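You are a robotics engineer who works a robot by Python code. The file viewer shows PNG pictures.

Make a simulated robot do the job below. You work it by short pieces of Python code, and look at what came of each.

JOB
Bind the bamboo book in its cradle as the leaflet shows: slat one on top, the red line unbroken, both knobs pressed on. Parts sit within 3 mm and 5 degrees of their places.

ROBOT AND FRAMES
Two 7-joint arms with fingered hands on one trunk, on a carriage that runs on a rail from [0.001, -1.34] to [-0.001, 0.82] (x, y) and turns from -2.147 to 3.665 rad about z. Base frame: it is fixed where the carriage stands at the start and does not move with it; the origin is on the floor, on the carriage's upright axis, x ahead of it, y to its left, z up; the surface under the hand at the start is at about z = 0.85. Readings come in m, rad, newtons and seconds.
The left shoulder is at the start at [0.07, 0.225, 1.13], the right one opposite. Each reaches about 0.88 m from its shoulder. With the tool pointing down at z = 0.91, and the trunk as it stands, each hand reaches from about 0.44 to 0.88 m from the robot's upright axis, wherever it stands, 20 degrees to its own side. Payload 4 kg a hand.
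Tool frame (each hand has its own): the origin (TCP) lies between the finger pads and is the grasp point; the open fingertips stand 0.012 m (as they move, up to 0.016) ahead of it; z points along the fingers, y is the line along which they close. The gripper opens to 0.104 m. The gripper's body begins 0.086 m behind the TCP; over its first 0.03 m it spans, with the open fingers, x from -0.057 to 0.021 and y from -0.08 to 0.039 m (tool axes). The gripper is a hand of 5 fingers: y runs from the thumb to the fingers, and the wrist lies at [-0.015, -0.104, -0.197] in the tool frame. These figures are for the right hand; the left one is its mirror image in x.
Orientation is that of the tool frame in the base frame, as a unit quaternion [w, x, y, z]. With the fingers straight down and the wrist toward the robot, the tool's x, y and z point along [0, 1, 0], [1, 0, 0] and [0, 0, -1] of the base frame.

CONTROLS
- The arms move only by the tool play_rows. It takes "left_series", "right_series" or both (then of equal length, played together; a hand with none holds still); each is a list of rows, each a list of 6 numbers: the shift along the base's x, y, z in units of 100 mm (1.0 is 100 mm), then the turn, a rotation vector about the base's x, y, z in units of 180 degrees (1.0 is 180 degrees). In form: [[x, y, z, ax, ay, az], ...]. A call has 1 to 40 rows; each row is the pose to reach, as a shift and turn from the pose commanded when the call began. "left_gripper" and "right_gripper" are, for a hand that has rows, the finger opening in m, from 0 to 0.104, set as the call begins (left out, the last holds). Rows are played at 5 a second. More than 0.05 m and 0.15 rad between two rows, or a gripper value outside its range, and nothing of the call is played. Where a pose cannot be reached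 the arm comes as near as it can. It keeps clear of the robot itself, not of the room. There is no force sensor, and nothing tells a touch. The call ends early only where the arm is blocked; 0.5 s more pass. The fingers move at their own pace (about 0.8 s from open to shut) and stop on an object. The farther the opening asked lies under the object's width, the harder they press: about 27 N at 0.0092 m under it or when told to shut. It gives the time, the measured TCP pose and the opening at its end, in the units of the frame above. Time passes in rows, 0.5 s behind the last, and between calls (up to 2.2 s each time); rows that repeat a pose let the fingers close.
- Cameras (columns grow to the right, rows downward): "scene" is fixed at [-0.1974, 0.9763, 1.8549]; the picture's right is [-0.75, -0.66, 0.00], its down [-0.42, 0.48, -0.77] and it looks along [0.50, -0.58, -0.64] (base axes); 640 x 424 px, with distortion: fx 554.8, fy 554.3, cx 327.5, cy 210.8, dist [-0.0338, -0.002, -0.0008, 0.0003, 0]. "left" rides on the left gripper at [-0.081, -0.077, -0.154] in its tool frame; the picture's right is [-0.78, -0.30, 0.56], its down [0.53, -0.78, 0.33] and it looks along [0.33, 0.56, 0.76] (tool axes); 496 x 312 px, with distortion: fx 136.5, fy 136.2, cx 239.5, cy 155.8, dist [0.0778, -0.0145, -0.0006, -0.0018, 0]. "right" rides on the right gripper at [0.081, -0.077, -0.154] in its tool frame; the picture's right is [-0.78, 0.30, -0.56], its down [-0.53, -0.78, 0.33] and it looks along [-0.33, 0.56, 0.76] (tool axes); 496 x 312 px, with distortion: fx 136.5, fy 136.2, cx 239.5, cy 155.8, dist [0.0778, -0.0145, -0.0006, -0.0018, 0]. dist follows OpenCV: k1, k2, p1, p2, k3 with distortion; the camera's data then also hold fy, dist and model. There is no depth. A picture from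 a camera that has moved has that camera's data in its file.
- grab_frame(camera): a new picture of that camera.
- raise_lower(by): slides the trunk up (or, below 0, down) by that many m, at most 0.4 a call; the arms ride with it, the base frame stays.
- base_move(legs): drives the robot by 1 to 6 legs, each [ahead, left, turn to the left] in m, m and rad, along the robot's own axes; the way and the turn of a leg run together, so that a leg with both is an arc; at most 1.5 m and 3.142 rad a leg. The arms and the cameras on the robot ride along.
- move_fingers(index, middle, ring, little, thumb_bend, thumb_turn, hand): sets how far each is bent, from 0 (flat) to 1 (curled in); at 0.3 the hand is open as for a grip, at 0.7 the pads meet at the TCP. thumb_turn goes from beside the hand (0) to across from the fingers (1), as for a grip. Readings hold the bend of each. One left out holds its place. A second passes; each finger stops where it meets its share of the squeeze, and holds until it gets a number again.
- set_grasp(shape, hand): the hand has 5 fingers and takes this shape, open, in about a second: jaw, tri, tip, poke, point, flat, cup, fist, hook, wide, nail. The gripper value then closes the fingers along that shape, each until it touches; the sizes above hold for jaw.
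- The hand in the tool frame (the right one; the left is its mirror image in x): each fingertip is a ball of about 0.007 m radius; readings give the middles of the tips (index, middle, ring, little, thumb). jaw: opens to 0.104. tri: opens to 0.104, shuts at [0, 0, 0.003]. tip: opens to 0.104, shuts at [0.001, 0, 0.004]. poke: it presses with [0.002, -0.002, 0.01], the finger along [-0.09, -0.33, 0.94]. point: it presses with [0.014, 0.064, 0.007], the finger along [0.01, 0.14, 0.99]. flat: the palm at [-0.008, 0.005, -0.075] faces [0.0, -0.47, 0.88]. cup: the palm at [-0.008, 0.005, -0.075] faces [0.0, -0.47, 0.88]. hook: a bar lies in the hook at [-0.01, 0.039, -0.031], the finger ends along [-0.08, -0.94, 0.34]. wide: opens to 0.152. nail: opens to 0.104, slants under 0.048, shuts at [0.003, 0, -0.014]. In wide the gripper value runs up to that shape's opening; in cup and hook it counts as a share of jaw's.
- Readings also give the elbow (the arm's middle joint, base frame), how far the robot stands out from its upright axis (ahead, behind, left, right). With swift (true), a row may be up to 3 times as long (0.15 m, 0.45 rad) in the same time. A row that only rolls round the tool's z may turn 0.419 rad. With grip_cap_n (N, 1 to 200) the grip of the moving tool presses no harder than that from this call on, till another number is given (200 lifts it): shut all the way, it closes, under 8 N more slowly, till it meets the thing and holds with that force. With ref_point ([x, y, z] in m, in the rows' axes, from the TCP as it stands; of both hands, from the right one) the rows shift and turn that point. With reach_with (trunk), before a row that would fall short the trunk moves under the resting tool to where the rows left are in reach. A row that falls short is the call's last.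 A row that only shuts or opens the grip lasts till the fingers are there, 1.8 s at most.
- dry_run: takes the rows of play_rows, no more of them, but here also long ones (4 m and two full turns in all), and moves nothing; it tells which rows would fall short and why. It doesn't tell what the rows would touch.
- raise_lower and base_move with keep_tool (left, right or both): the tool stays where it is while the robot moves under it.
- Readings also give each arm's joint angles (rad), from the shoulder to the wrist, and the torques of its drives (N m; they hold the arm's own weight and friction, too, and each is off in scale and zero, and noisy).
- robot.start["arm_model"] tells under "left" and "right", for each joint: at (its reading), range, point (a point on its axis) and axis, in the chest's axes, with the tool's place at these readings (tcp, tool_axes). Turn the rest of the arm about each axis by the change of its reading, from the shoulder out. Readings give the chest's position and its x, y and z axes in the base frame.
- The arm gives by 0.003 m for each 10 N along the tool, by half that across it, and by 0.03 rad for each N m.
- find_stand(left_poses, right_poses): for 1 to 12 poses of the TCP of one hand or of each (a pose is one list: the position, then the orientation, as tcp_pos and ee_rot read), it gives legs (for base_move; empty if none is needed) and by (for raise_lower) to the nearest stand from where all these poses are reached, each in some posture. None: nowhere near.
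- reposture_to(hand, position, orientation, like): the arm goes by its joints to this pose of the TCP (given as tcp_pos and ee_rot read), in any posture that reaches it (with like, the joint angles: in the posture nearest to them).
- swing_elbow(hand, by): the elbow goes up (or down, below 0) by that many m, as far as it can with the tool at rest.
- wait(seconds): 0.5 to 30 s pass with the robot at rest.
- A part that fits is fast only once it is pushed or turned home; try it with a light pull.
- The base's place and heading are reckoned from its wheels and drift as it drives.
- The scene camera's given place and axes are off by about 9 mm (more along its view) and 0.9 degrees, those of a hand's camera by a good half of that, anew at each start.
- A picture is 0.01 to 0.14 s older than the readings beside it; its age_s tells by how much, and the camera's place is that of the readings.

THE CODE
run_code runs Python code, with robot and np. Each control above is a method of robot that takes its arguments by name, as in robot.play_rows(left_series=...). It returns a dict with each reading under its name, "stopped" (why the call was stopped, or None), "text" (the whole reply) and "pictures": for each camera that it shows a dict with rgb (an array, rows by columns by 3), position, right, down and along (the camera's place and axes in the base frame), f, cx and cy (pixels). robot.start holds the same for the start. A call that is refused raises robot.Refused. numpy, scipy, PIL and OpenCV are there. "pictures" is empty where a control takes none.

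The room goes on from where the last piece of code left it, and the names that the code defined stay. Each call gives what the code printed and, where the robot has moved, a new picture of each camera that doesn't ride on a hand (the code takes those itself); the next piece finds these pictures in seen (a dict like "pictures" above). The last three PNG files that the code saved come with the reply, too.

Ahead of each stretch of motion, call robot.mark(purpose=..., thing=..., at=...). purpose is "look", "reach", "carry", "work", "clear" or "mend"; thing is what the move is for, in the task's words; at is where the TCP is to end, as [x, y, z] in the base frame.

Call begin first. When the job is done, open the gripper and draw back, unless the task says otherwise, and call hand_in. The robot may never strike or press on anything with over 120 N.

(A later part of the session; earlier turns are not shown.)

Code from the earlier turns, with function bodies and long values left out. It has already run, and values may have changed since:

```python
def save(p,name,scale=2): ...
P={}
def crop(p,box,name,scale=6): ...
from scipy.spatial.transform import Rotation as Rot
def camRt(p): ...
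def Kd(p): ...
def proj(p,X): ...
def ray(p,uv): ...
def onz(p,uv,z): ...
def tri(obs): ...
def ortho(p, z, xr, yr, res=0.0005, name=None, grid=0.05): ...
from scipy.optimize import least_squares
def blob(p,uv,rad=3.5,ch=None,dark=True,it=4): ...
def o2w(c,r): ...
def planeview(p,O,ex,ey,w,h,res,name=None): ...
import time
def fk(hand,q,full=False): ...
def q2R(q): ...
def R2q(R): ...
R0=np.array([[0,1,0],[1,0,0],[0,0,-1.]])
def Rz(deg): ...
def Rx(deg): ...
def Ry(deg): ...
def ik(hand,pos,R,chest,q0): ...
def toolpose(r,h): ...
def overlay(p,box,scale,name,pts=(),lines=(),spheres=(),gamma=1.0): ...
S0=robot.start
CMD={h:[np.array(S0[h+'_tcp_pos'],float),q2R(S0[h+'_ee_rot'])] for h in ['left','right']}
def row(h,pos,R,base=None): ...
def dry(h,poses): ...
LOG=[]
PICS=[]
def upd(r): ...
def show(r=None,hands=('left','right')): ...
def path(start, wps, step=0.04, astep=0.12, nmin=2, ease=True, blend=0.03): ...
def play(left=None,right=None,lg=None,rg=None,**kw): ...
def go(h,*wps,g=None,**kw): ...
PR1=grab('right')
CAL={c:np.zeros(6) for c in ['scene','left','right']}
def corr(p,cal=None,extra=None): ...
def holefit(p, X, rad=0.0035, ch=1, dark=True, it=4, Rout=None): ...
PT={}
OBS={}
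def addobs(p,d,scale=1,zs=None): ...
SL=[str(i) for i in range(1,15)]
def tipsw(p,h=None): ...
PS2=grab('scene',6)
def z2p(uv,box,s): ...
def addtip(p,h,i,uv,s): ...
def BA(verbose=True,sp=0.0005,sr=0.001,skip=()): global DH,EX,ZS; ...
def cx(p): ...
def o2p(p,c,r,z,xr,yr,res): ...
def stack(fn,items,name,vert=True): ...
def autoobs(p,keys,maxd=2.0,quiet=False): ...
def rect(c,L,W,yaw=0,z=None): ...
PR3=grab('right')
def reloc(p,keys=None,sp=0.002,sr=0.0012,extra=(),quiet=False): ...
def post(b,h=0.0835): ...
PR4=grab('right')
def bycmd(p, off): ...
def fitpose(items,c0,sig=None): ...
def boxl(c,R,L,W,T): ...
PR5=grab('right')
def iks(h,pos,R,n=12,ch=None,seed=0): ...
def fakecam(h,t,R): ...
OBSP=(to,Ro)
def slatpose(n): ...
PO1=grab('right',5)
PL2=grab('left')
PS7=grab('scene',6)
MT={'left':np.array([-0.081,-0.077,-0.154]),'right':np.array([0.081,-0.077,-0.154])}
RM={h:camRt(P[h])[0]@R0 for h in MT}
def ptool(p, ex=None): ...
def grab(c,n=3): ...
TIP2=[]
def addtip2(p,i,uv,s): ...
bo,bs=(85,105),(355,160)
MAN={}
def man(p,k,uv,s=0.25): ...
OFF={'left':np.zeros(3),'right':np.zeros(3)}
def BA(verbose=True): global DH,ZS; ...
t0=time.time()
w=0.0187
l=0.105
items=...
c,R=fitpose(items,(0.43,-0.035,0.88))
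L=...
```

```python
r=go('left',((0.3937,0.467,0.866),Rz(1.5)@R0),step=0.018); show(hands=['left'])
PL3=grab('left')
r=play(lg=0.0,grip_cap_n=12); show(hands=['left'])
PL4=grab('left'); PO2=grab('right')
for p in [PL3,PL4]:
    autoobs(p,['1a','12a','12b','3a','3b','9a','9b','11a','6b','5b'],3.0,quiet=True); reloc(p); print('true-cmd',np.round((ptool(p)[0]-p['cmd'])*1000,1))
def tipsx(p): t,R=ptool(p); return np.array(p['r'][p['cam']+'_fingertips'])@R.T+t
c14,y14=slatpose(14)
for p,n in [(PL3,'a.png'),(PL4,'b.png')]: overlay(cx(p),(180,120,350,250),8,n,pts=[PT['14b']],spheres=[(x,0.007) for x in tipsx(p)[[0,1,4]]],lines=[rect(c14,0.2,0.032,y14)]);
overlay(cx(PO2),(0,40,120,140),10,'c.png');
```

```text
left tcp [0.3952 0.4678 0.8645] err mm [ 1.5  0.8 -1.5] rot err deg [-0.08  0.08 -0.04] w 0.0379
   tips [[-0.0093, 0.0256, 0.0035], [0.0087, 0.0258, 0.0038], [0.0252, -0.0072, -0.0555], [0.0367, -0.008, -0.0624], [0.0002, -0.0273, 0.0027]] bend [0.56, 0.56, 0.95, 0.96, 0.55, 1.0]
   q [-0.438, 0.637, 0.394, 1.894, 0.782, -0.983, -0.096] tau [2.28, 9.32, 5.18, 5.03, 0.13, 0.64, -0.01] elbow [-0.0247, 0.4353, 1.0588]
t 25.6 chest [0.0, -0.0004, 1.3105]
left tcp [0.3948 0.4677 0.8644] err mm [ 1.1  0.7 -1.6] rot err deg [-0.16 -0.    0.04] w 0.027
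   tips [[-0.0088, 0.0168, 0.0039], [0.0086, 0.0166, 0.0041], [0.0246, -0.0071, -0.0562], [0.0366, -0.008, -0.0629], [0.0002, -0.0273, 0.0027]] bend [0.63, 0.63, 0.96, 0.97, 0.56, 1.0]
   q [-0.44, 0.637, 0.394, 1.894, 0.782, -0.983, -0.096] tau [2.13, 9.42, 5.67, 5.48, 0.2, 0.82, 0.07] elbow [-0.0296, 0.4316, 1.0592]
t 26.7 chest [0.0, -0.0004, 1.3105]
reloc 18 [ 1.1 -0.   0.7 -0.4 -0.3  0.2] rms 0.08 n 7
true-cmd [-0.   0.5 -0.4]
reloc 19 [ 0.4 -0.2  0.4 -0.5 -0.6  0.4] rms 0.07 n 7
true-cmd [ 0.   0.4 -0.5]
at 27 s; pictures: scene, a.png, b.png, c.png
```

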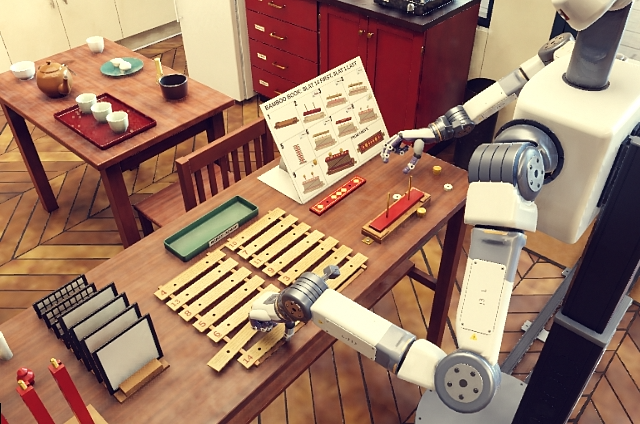

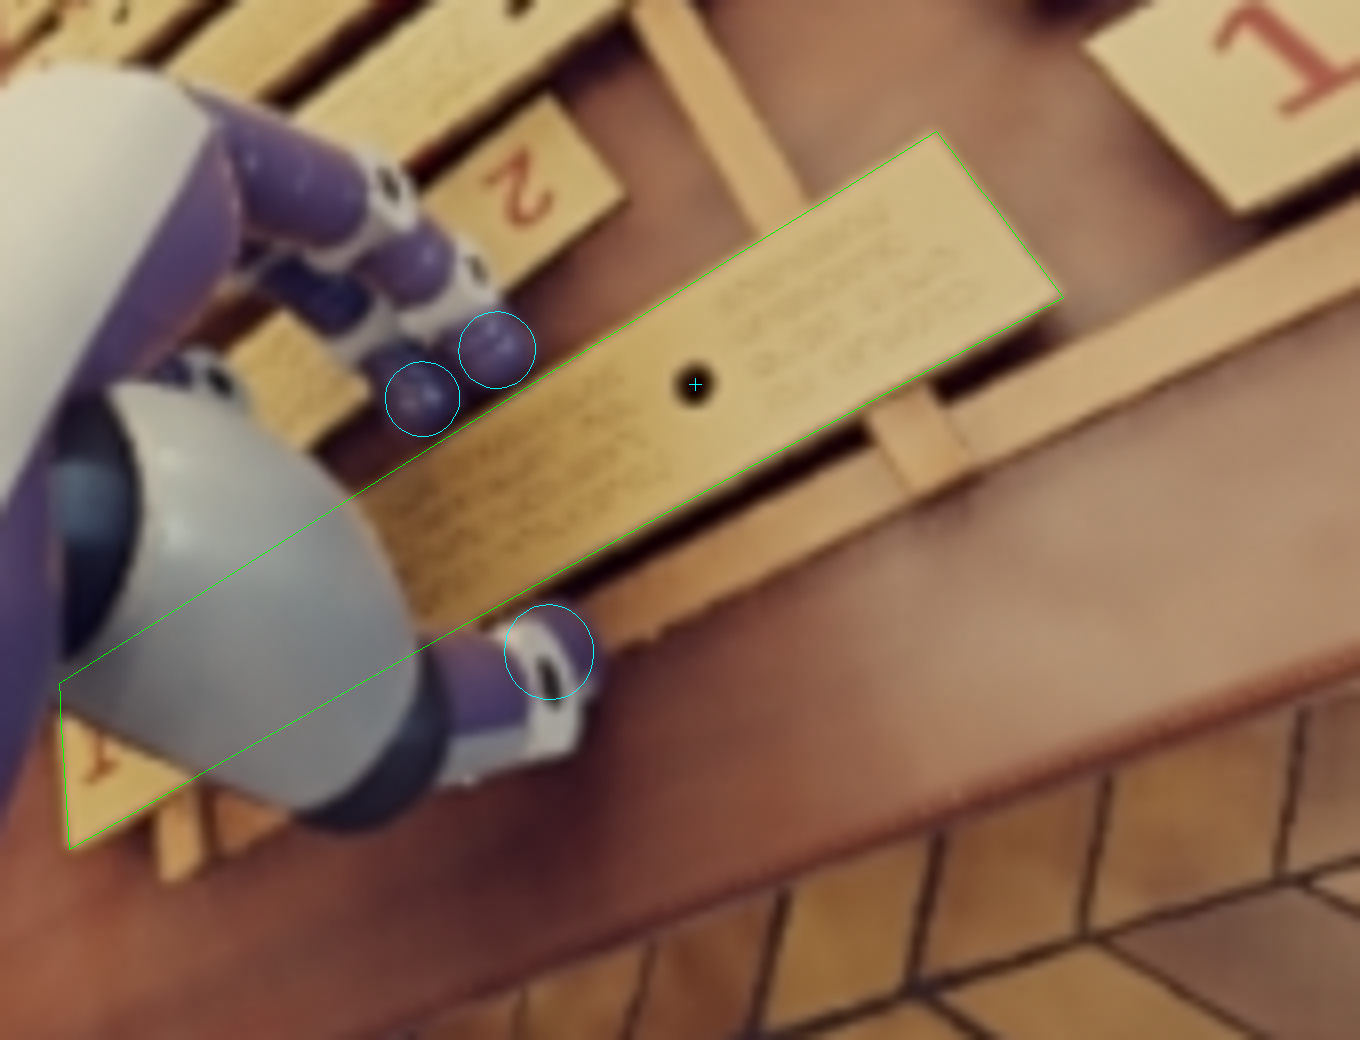

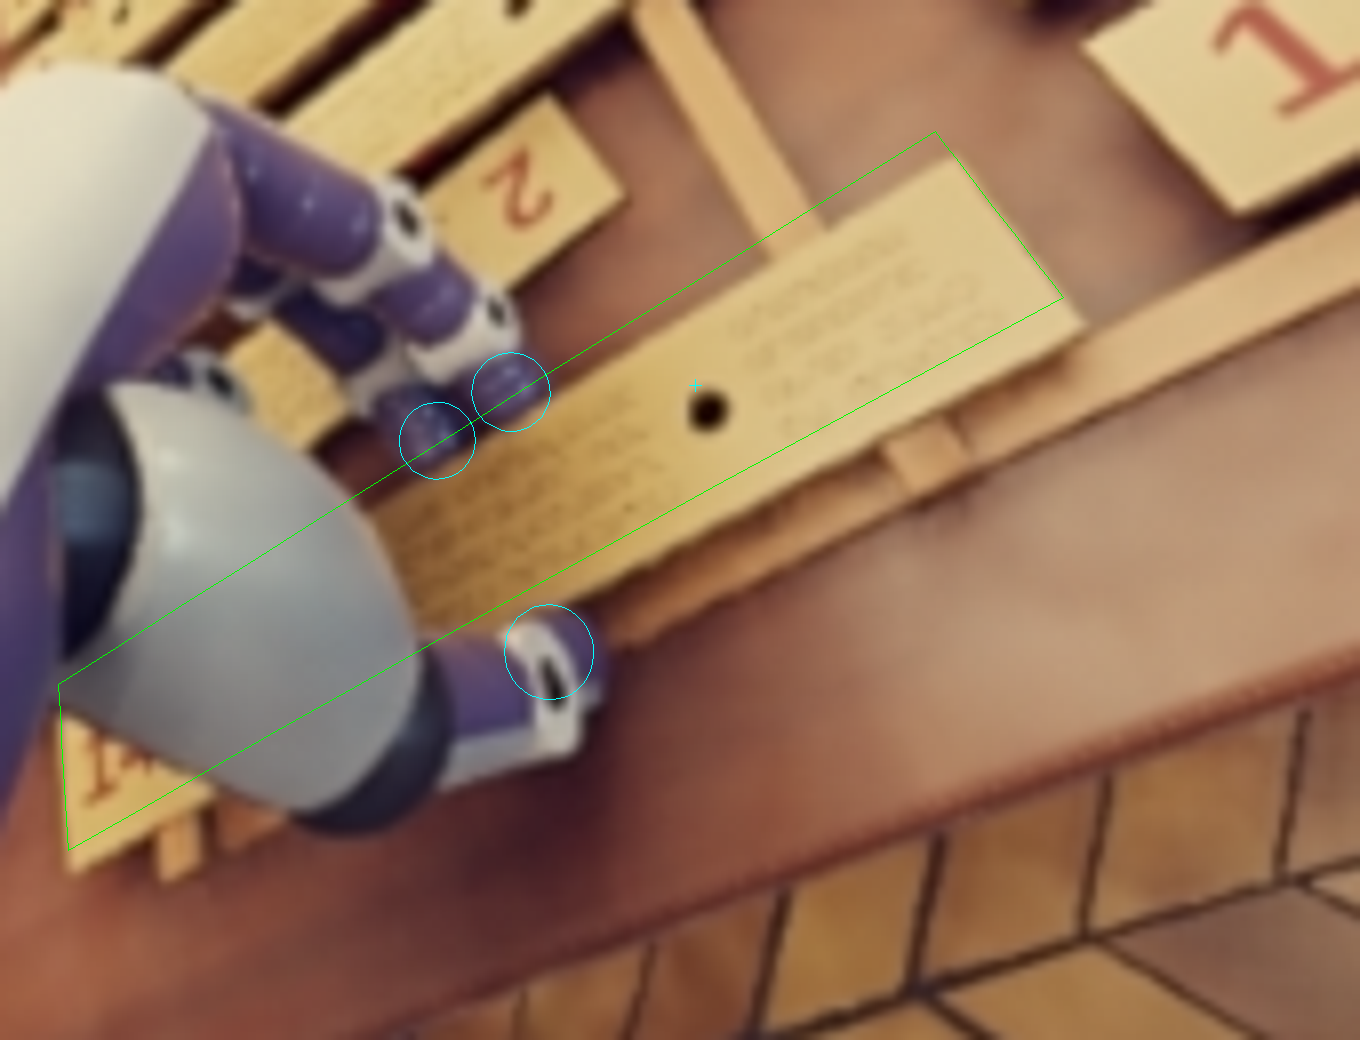

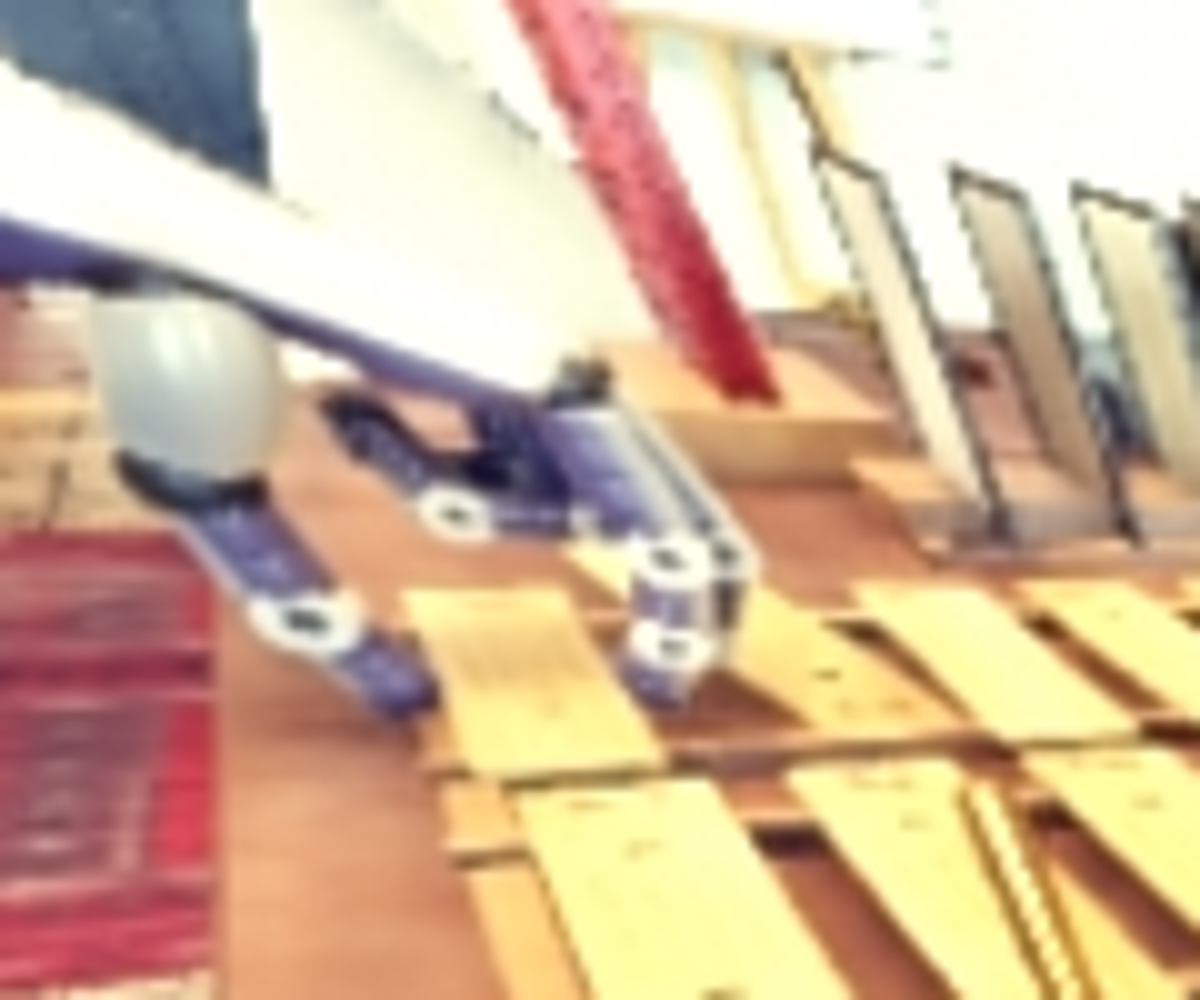

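```python
from scipy.ndimage import map_coordinates, gaussian_filter1d
SW,SLn,ST=0.032,0.2,0.004
def edgeobs(p,c,R,segs,rng=2.5,thr=6,W=SW,Ln=SLn,chan=(0.2,0.7,0.1),n=None):
    # segs: ('far'|'near',y0,y1) or ('endA'|'endB',x0,x1), in the slat's own frame
    pc=cx(p); g=p['rgb'].astype(np.float32)@np.array(chan,np.float32); out=[]
    for kind,a,b in segs:
        ts=np.linspace(a,b,n or max(4,int(abs(b-a)/0.003)))
        for t in ts:
            if kind in('far','near'):
                s=1 if kind=='far' else -1; X=np.array([s*W/2,t,0]); d=np.array([0,1.,0]); o=np.array([s,0,0.])
            else:
                s=1 if kind=='endA' else -1; X=np.array([t,s*Ln/2,0]); d=np.array([1.,0,0]); o=np.array([0,s,0.])
            u0,u1,u2=proj(pc,np.array([X,X+d*1e-3,X+o*1e-3])@R.T+c)
            if not(4<u0[0]<g.shape[1]-5 and 4<u0[1]<g.shape[0]-5): continue
            tg=(u1-u0)/np.linalg.norm(u1-u0); nr=np.array([-tg[1],tg[0]]); nr*=np.sign(nr@(u2-u0))
            ss=np.arange(-rng-1,rng+1.01,0.1); pr=0
            for k in(-0.7,0,0.7):
                Q=u0+k*tg+ss[:,None]*nr; pr=pr+map_coordinates(g,[Q[:,1],Q[:,0]],order=1)/3
            gr=-gaussian_filter1d(pr,5,order=1,mode='nearest')*10
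            m=np.where(np.abs(ss)<=rng)[0]; i=m[np.argmax(gr[m]*np.exp(-0.5*(ss[m]/(rng*1.2))**2))]
            while 0<i<len(ss)-1 and max(gr[i-1],gr[i+1])>gr[i]: i+=1 if gr[i+1]>gr[i-1] else -1
            if gr[i]<thr or abs(ss[i])>rng: continue
            out.append((kind,X,u0+ss[i]*nr,nr,gr[i]))
    return out
def slatfit(views,c,R,prior=None,it=4,verbose=True,W=SW,Ln=SLn,rng0=3.5,hch=1,chan=(0.2,0.7,0.1)):
    # views: list of (picture, segs, holes); prior: (c0,R0,sigmas[6])
    c=np.array(c,float); c0,Rp,sg=prior or (c.copy(),R.copy(),np.array([.01,.01,.01,.1,.1,.1]))
    for k in range(it):
        E=[];Hs=[]
        for p,segs,holes in views:
            eo=edgeobs(p,c,R,segs,rng=[rng0,2.0,1.3,1.2,1.2,1.2][k],W=W,Ln=Ln,chan=chan)
            if eo: E.append((p,cx(p),np.array([e[1] for e in eo]),np.array([e[2] for e in eo]),np.array([e[3] for e in eo]),[e[0] for e in eo]))
            for hname in holes:
                X=np.array([0,0.05 if hname=='a' else -0.05,0]); uv=holefit(p,R@X+c,ch=hch)
                if uv is not None and np.linalg.norm(uv-proj(cx(p),R@X+c))<rng0+1: Hs.append((p,cx(p),X,uv,hname))
        def f(x,rep=False):
            Rr=Rot.from_rotvec(x[3:]).as_matrix()@R; cc=c+x[:3]; o=[]
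            for p,pc,X,U,N,kd in E:
                e=((proj(pc,X@Rr.T+cc)-U)*N).sum(1); b=np.array([EB.get((p['cam'],q),0) for q in kd]); e=e+b; o.append(e/0.6)
                if rep: print('  ',p['cam'],{q:(sum(z==q for z in kd),np.round(np.median([v for v,z in zip(e,kd) if z==q]),2)) for q in sorted(set(kd))})
            for p,pc,X,uv,hn in Hs:
                e=proj(pc,Rr@X+cc)-uv; o.append(e/0.1)
                if rep: print('  ',p['cam'],'hole',hn,uv.round(2),e.round(2))
            o.append((cc-c0)/sg[:3]); o.append(Rot.from_matrix(Rr@Rp.T).as_rotvec()/sg[3:])
            return np.concatenate(o)
        s=least_squares(f,np.zeros(6),x_scale=0.001,loss='soft_l1',f_scale=1.0)
        if verbose and k==it-1: f(s.x,True)
        c=c+s.x[:3]; R=Rot.from_rotvec(s.x[3:]).as_matrix()@R
    sd=np.sqrt(np.diag(np.linalg.inv(s.jac.T@s.jac)))
    if verbose: print('slat',c.round(4),'rot deg',np.degrees(Rot.from_matrix(R).as_rotvec()).round(2),'sd',(sd[:3]*1000).round(2),np.degrees(sd[3:]).round(2))
    return c,R
EB={}
SEGL=[('far',-0.097,-0.035),('far',0.0,0.012),('near',-0.097,-0.025),('near',0.065,0.097),('endB',-0.013,0.013),('endA',-0.013,0.005)]
c,R=slatfit([(PL3,SEGL,'b')],c14,Rz(y14),prior=(c14,Rz(y14),np.array([.01,.01,.0002,.002,.002,.1])))
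c,R=slatfit([(PL4,SEGL,'b')],c14+[-0.005,0,0],Rz(y14),prior=(c14,Rz(y14),np.array([.01,.01,.0002,.002,.002,.1])))
t,Rt=ptool(PL4); INH=(Rt.T@(c-t),Rt.T@R); print('in hand',INH[0].round(4),np.degrees(Rot.from_matrix(R0@INH[1]).as_rotvec()).round(2))
```

```text
left {'endA': (5, np.float64(-0.2)), 'endB': (8, np.float64(-0.1)), 'far': (24, np.float64(-0.2)), 'near': (34, np.float64(-0.4))}
   left hole b [266.33 167.67] [0.05 0.09]
slat [0.3918 0.4775 0.8637] rot deg [ 0.   -0.04  1.57] sd [0.21 0.14 0.34] [0.11 0.12 0.13]
   left {'endA': (5, np.float64(-0.2)), 'endB': (8, np.float64(0.0)), 'far': (24, np.float64(-0.2)), 'near': (34, np.float64(-0.1))}
   left hole b [268.02 170.95] [-0.02 -0.01]
slat [0.3875 0.4773 0.8636] rot deg [ 0.01 -0.02  1.14] sd [0.15 0.12 0.23] [0.11 0.12 0.12]
in hand [ 0.0101 -0.006   0.0018] [ 0.17  0.08 -0.32]
at 27 s; pictures: none, as the robot has not moved
```

```python
def posts():
    d=PT['Ta']-PT['Tb']; return (PT['Ta']+PT['Tb'])/2,np.degrees(np.arctan2(-d[0],d[1]))
def hand_for(INH,ztop,yaw_extra=0):
    pc,py=posts(); Rs=Rz(py+yaw_extra); Rh=Rs@INH[1].T
    return np.array([pc[0],pc[1],ztop])-Rh@INH[0],Rh
def carry_path(start,tgt,Rh,zc=0.988):
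    s=start[0]
    wps=[(s+[0,0,0.03],start[1]),((max(0.47,(s[0]+0.44)/2),min(0.2,s[1]-0.08),zc-0.012),Rh),((tgt[0]+0.008,0.10,zc),Rh),((tgt[0],tgt[1],zc),Rh),(tgt,Rh)]
    a=path(start,wps[:1],step=0.015,ease=False,nmin=2)
    b=path(wps[0],wps[1:4],step=0.042,blend=0.06)
    cc=path(wps[3],wps[4:],step=0.006,ease=False,nmin=2)
    return a+b+cc
tgt,Rh=hand_for(INH,0.974); Rh=Rz(0.5)@R0; print(tgt)
ps=carry_path(CMD['left'],tgt,Rh); print(len(ps)); r=dry('left',ps)
if 'every row' in r['text']:
    robot.mark(purpose='carry',thing='slat 14 onto the posts',at=[0.437,-0.046,0.89])
    play(left=ps); show(hands=['left'])
    PL5=grab('left',4); PO3=grab('right',4); PS8=grab('scene',4)
    pc,py=posts(); L=[rect([pc[0],pc[1],0.974],0.2,0.032,py)]
    overlay(corr(PL5),(130,0,496,312),4,'a.png',lines=L,pts=[PT[k] for k in PT]);
    EX[PO3['id']]=EX[PO1['id']]
    overlay(cx(PO3),(30,50,230,230),7,'b.png',lines=L,pts=[PT['Ta'],PT['Tb'],PT['W1']]);
    print(PO3['position'],PO1['position'])
```

```text
[ 0.43668614 -0.04556172  0.97587747]
21
every row is in reach
left fingertips at the last pose, as now bent (base frame): [[0.454, -0.054, 0.971], [0.454, -0.036, 0.971], [0.43, -0.02, 1.032], [0.429, -0.008, 1.038], [0.41, -0.045, 0.972]]
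left tcp [ 0.4377 -0.0445  0.9745] err mm [ 1.   1.1 -1.4] rot err deg [ 0.08 -0.08  0.07] w 0.025
   tips [[-0.0081, 0.0172, 0.004], [0.0086, 0.0166, 0.0041], [0.0253, -0.0051, -0.0658], [0.0381, -0.0057, -0.0706], [-0.0013, -0.0249, 0.0031]] bend [0.62, 0.63, 1.0, 1.0, 0.56, 1.0]
   q [0.394, 0.005, -0.934, 1.993, -0.211, -1.838, 0.871] tau [9.12, -4.9, 2.52, 5.47, -0.45, 0.44, 0.08] elbow [0.2109, 0.2132, 1.0033]
t 31.3 chest [0.001, 0.0, 1.3108]
[ 0.412  -0.2409  1.0441] [ 0.4119 -0.2408  1.0441]
at 31 s; pictures: scene, a.png, b.png
```

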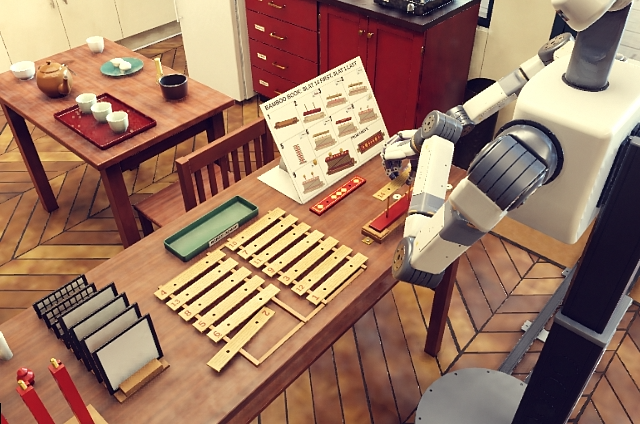

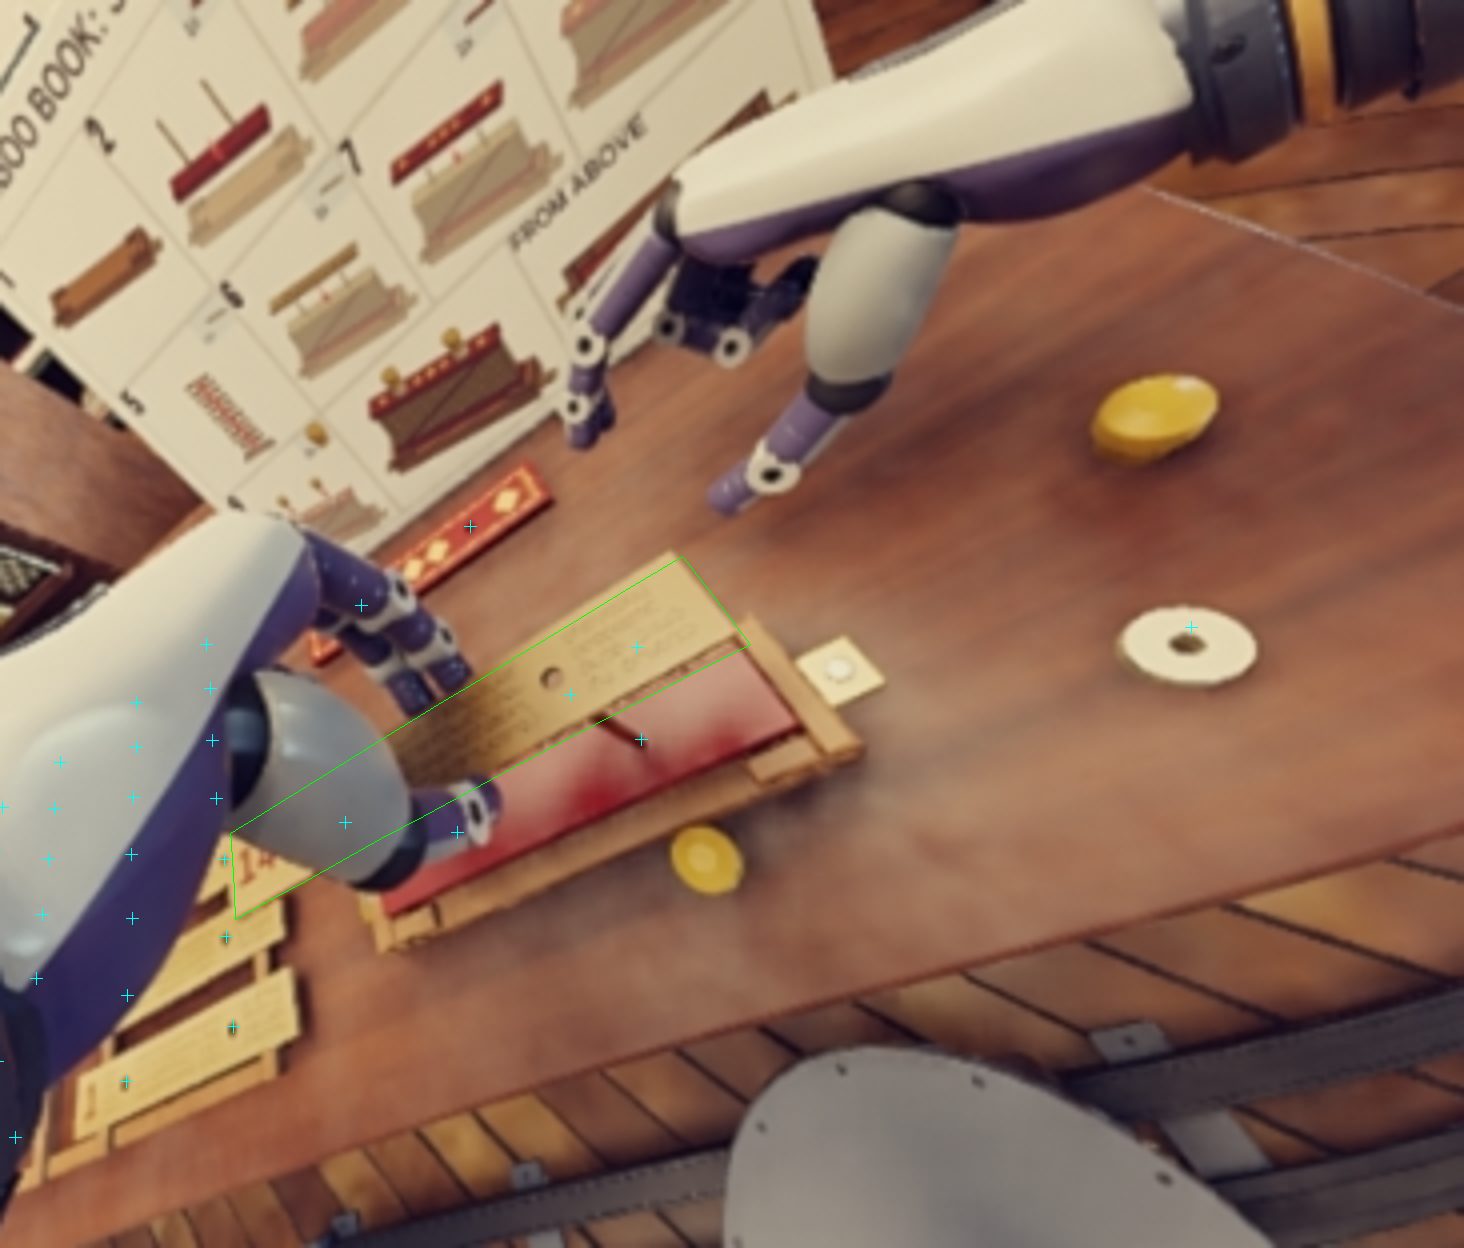

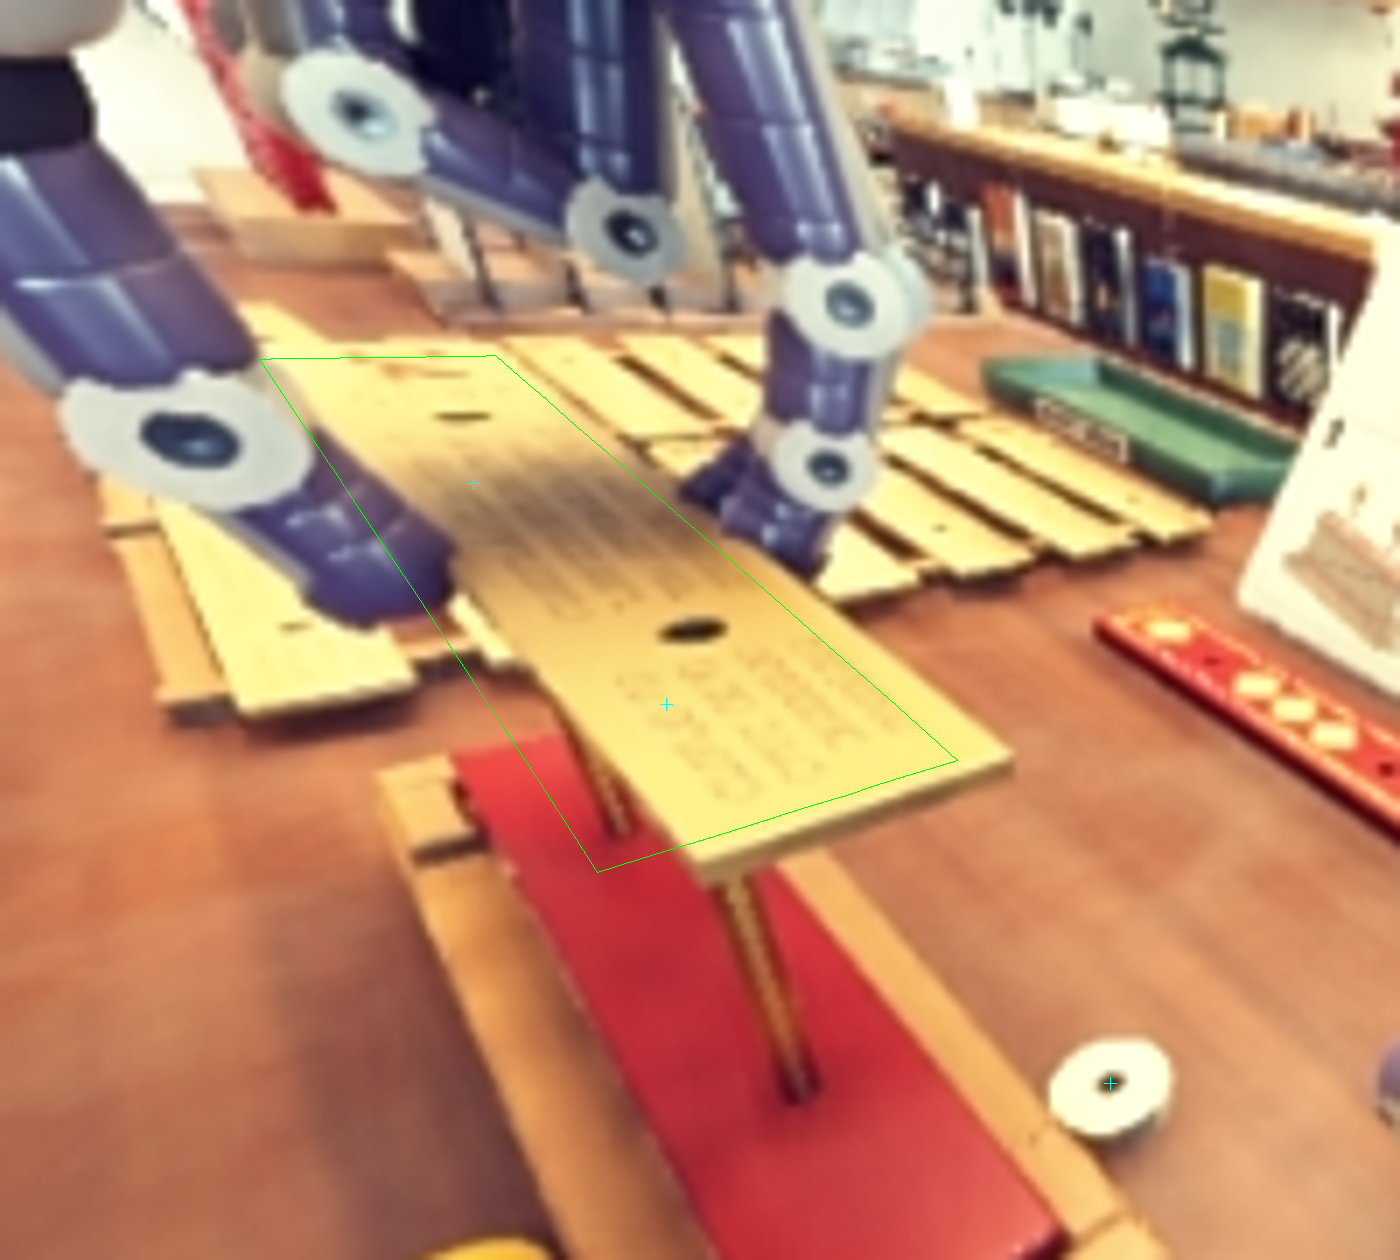

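```python
overlay(corr(PL5),(245,130,365,235),12,'a.png');
overlay(cx(PO3),(60,90,190,220),10,'b.png');
# knobs and screws in earlier pictures
overlay(cx(PS7),(405,155,465,225),16,'c.png');
```

```text
at 31 s; pictures: a.png, b.png, c.png
```

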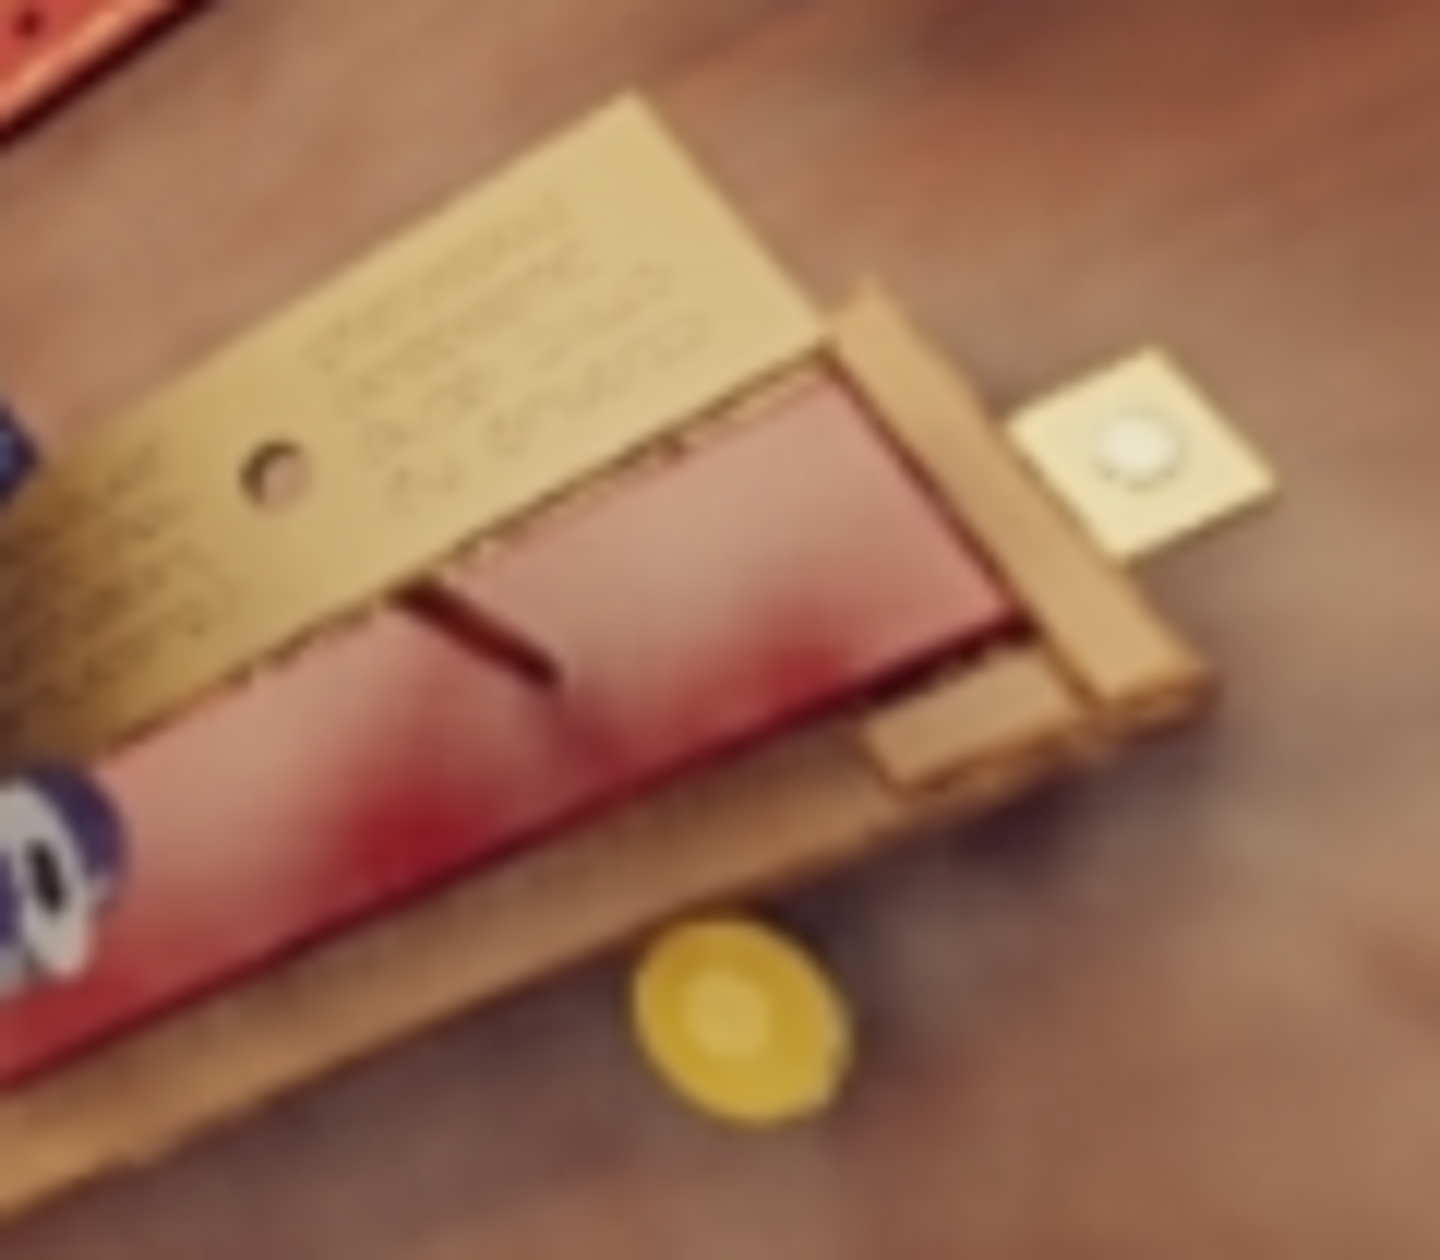

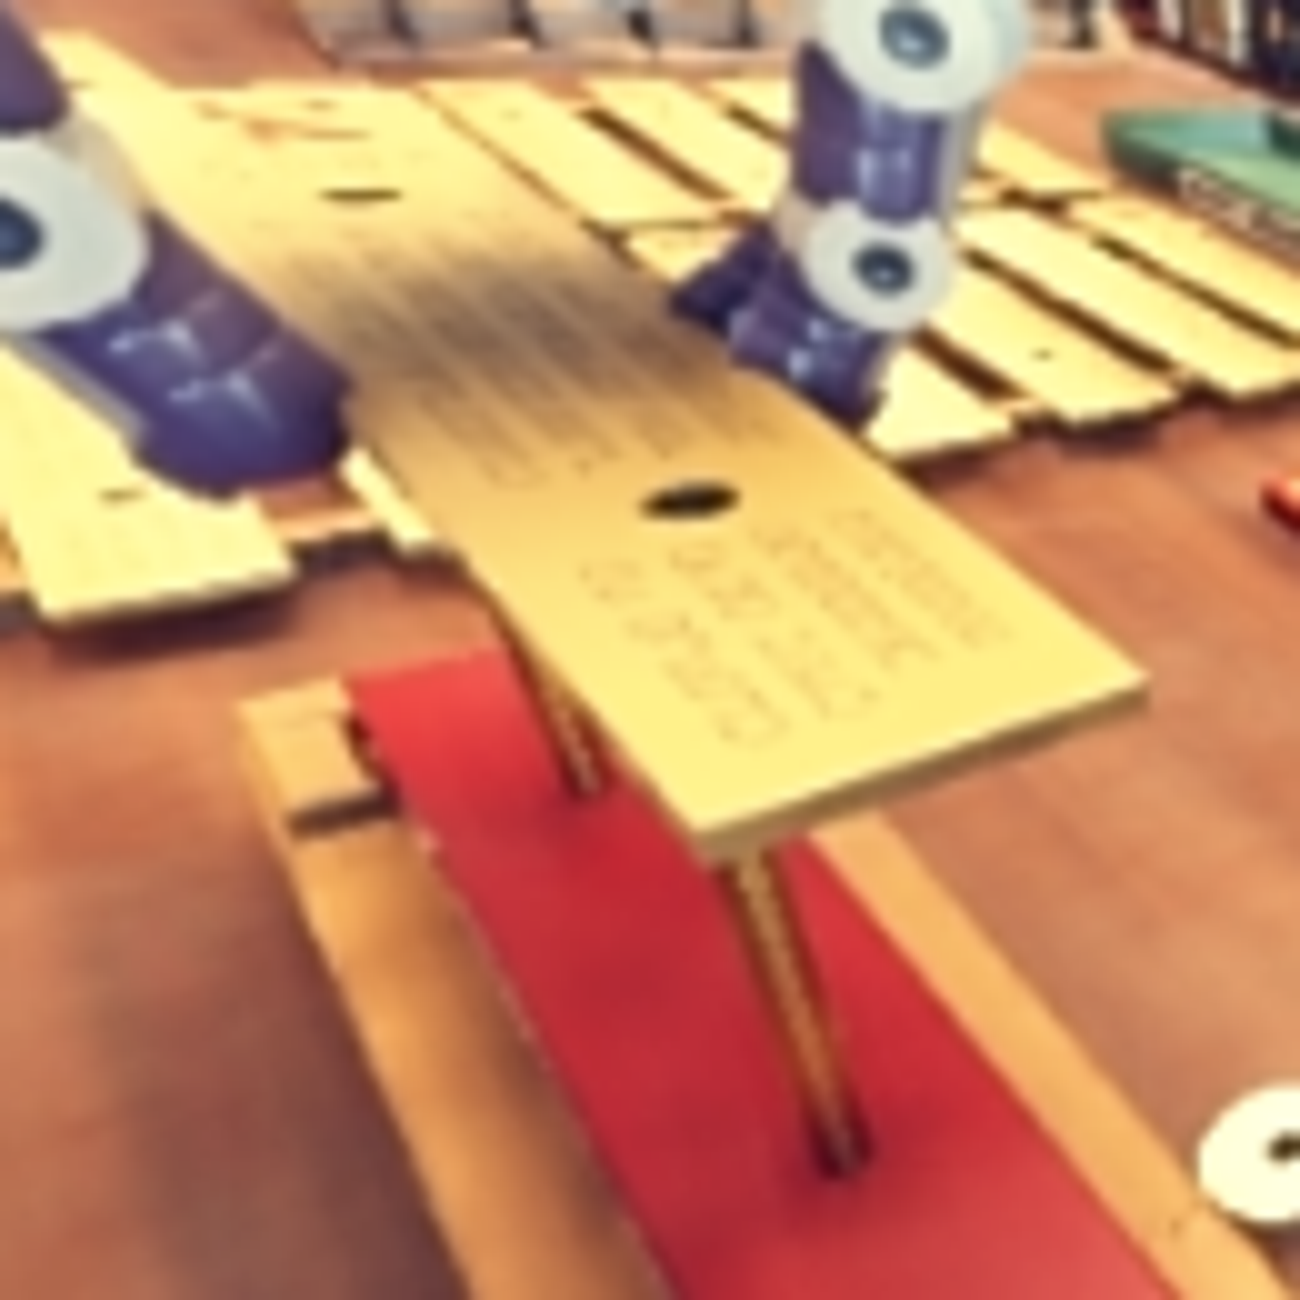

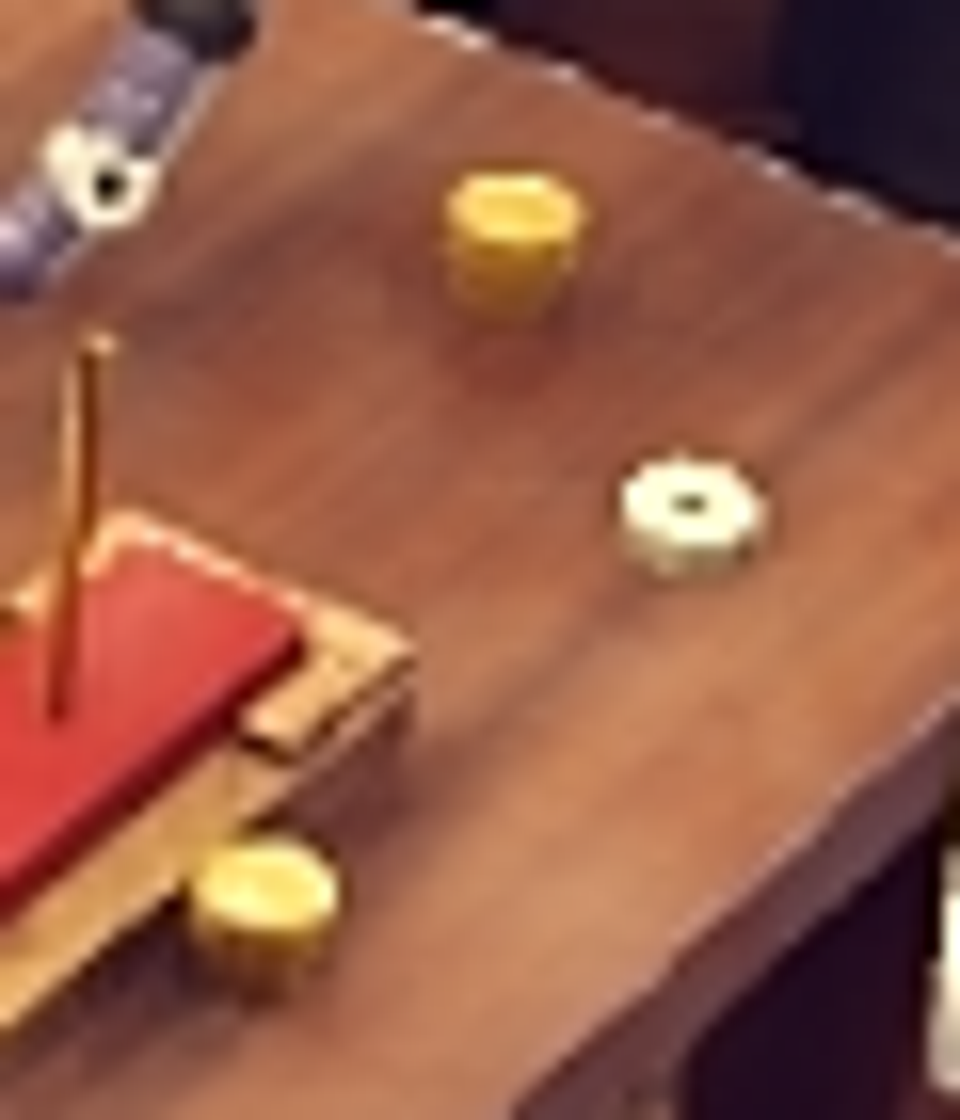

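```python
def discfit(p,X,rad,it=3,rng=2.5,normal=None,ang=(0,360)):
    # middle of a level disc from its outline; gives the pixel of its middle
    pc=cx(p); im=p['rgb'].astype(np.float32); X=np.array(X,float); r=rad
    for k in range(it):
        pts=[]
        for th in np.radians(np.arange(ang[0],ang[1],10)):
            o=np.array([np.cos(th),np.sin(th),0]); u0,u1,u2=proj(pc,np.array([X+r*o,X+r*o+1e-4*np.array([-o[1],o[0],0]),X+(r+1e-4)*o]))
            tg=(u1-u0)/np.linalg.norm(u1-u0); nr=np.array([-tg[1],tg[0]]); nr*=np.sign(nr@(u2-u0))
            rr=rng if k==0 else 1.2; ss=np.arange(-rr-1.5,rr+1.51,0.1); Q=u0+ss[:,None]*nr
            if Q.min()<1 or Q[:,0].max()>im.shape[1]-2 or Q[:,1].max()>im.shape[0]-2: continue
            pr=np.stack([map_coordinates(im[...,ch],[Q[:,1],Q[:,0]],order=1) for ch in range(3)],1)
            gr=np.linalg.norm(gaussian_filter1d(pr,5,order=1,axis=0,mode='nearest'),axis=1); gr[np.abs(ss)>rr]=0
            pts.append((o,u0+ss[gr.argmax()]*nr,nr))
        O=np.array([q[0] for q in pts]);U=np.array([q[1] for q in pts]);N=np.array([q[2] for q in pts])
        s=least_squares(lambda x:((proj(pc,X+[x[0],x[1],0]+x[2]*O)-U)*N).sum(1),[0,0,r],x_scale=1e-3,loss='soft_l1',f_scale=0.2)
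        X=X+[s.x[0],s.x[1],0]; r=s.x[2]
    return proj(pc,X),X,r,s.fun.std()
print(autoobs(PL5,['1a','1b','12b','Fb'],2.5))
PT['W2']=np.array([0.3935,-0.2405,0.8578]); 
X=onz(cx(PL5),z2p((1188,645),(130,0),4),0.8578)[0]; uv,X,r,e=discfit(PL5,X,0.012); print('W2',uv,X,r,e); man(PL5,'W2',uv,0.12)
for k in [k for k in OBS if k[1]=='W2' and PICS[k[0]]['cam']=='scene']: MAN[k]=0.4
PT['SR']=np.array([0.43,-0.166,0.856]); PT['K1']=np.array([0.384,-0.085,0.870]); PT['K2']=np.array([0.457,-0.283,0.870])
man(PL5,'SR',z2p((1138,448),(245,130),12),0.2); man(PO1,'SR',z2p((760,1151),(70,105),7),0.4)
man(PL5,'K1',z2p((738,1017),(245,130),12),0.3); man(PS7,'K1',z2p((266,885),(405,155),16),0.25); man(PR4,'K1',z2p((1037,982),(130,110),8),0.4)
man(PS7,'K2',z2p((514,212),(405,155),16),0.25); man(PL5,'K2',z2p((1158,408),(130,0),4),0.6)
for k in [k for k in OBS if k[1] in('Ba','Bb')]: MAN[k]=1.0
for k in [k for k in OBS if k[0] in (PL3['id'],)]: OBS.pop(k)
BA()
for k in ['Ta','Tb','Ba','Bb','W1','W2','SR','K1','K2']: print(k,PT[k].round(4))
```

```text
{'1a': [-0.34, 0.82], '1b': [-0.3, 0.71], '12b': [-0.22, 0.63], 'Fb': [-0.15, 0.41]}
{'1a': [-0.34, 0.82], '1b': [-0.3, 0.71], '12b': [-0.22, 0.63], 'Fb': [-0.15, 0.41]}
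W2 [426.23949212 160.59605211] [ 0.39288645 -0.24039638  0.8578    ] 0.012221050297586742 0.1276745630059465
0 scene 25 rms 0.07 worst 1b 0.2 ex  true-cmd 
1 left 29 rms 0.07 worst 10a 0.22 ex [ 0.2  0.7 -0.  -0.1 -0.7 -0.1] true-cmd [ 0.5  0.9 -1. ]
2 right 10 rms 0.07 worst Fa 0.27 ex [ 0.7 -0.6 -0.2  0.8  1.8 -0.6] true-cmd [ 1.2 -0.3 -1. ]
3 scene 3 rms 0.09 worst 11b 0.16 ex  true-cmd 
4 right 12 rms 0.06 worst 7a 0.1 ex [ 0.9 -0.4 -0.5  0.   0.9 -0. ] true-cmd [ 1.6 -1.  -1.9]
7 right 7 rms 0.06 worst Fb 0.13 ex [-0.2  0.2  0.3  0.7 -0.4  0.6] true-cmd [ 1.7  0.7 -0.5]
9 right 5 rms 0.06 worst Fa 0.14 ex [-0.8  0.8  0.5 -1.   0.2  0.4] true-cmd [ 1.7 -0.1 -1.4]
11 right 7 rms 0.07 worst K1 0.18 ex [-0.2  0.2 -0.   0.3 -0.   0. ] true-cmd [ 0.9 -0.  -1.2]
15 right 9 rms 0.14 worst Ba 0.43 ex [ 0.1 -0.6 -0.1 -0.   0.   0.9] true-cmd [ 0.1 -0.7 -1.9]
16 left 13 rms 0.05 worst 5b 0.1 ex [-0.2 -0.5 -0.1 -0.4  0.7 -1.1] true-cmd [-0.2 -0.5  0.3]
17 scene 30 rms 0.1 worst Tb 0.38 ex  true-cmd 
19 left 7 rms 0.04 worst 6b 0.07 ex [ 0.1  0.   0.3 -0.5 -0.5  0.7] true-cmd [ 0.2  0.5 -0.7]
21 left 8 rms 0.08 worst K2 0.26 ex [-0.2 -0.1 -0.   0.4 -0.3 -0.1] true-cmd [ 1.2  0.7 -1. ]
tip 4 [-0.6  0. ]; tip 4 [-0.2  0.1]; tip 4 [ 1.1 -0. ]; tip 1 [0.3 0.3]; tip 1 [0.7 0.2]; tip 1 [0.6 0.1]; tip 1 [-1.1 -2.3]; tip 2 [ 0.  -0.4]; tip 2 [-0.3 -0.1]; tip 2 [-0.5  0.7]; tip 2 [ 0.5 -2.3]; tip 16 [0.6 0.1]; tip 16 [0.7 0.3]; tip 16 [-0.4  1.3]; 
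scene [-4.4 -0.2 -0.7  3.   3.9  5.7] sd [1.  1.2 0.9 1.9 1.6 1.5]
left [-2.6 -2.5  1.9 -2.4  0.2  1.7] sd [1.1 1.1 1.  0.5 0.5 0.8]
right [ 4.5 -3.6 -3.7 -2.8  0.8 -3.7] sd [1.  1.2 1.  0.6 0.5 0.6]
zs 0.8632 0.0007 d 0.10008 0.0001 off {'left': array([ 0.4,  0.4, -0.7]), 'right': array([ 1.2, -0.3, -1.3])}
Ta [0.4303 0.015  0.9633]
Tb [ 0.4303 -0.0851  0.9633]
Ba [0.4302 0.015  0.8824]
Bb [ 0.4303 -0.0851  0.8824]
W1 [ 0.4782 -0.1019  0.8577]
W2 [ 0.393  -0.2405  0.8579]
SR [ 0.43   -0.1649  0.8543]
K1 [ 0.3831 -0.0829  0.87  ]
K2 [ 0.4603 -0.2835  0.8691]
at 31 s; pictures: none, as the robot has not moved
```

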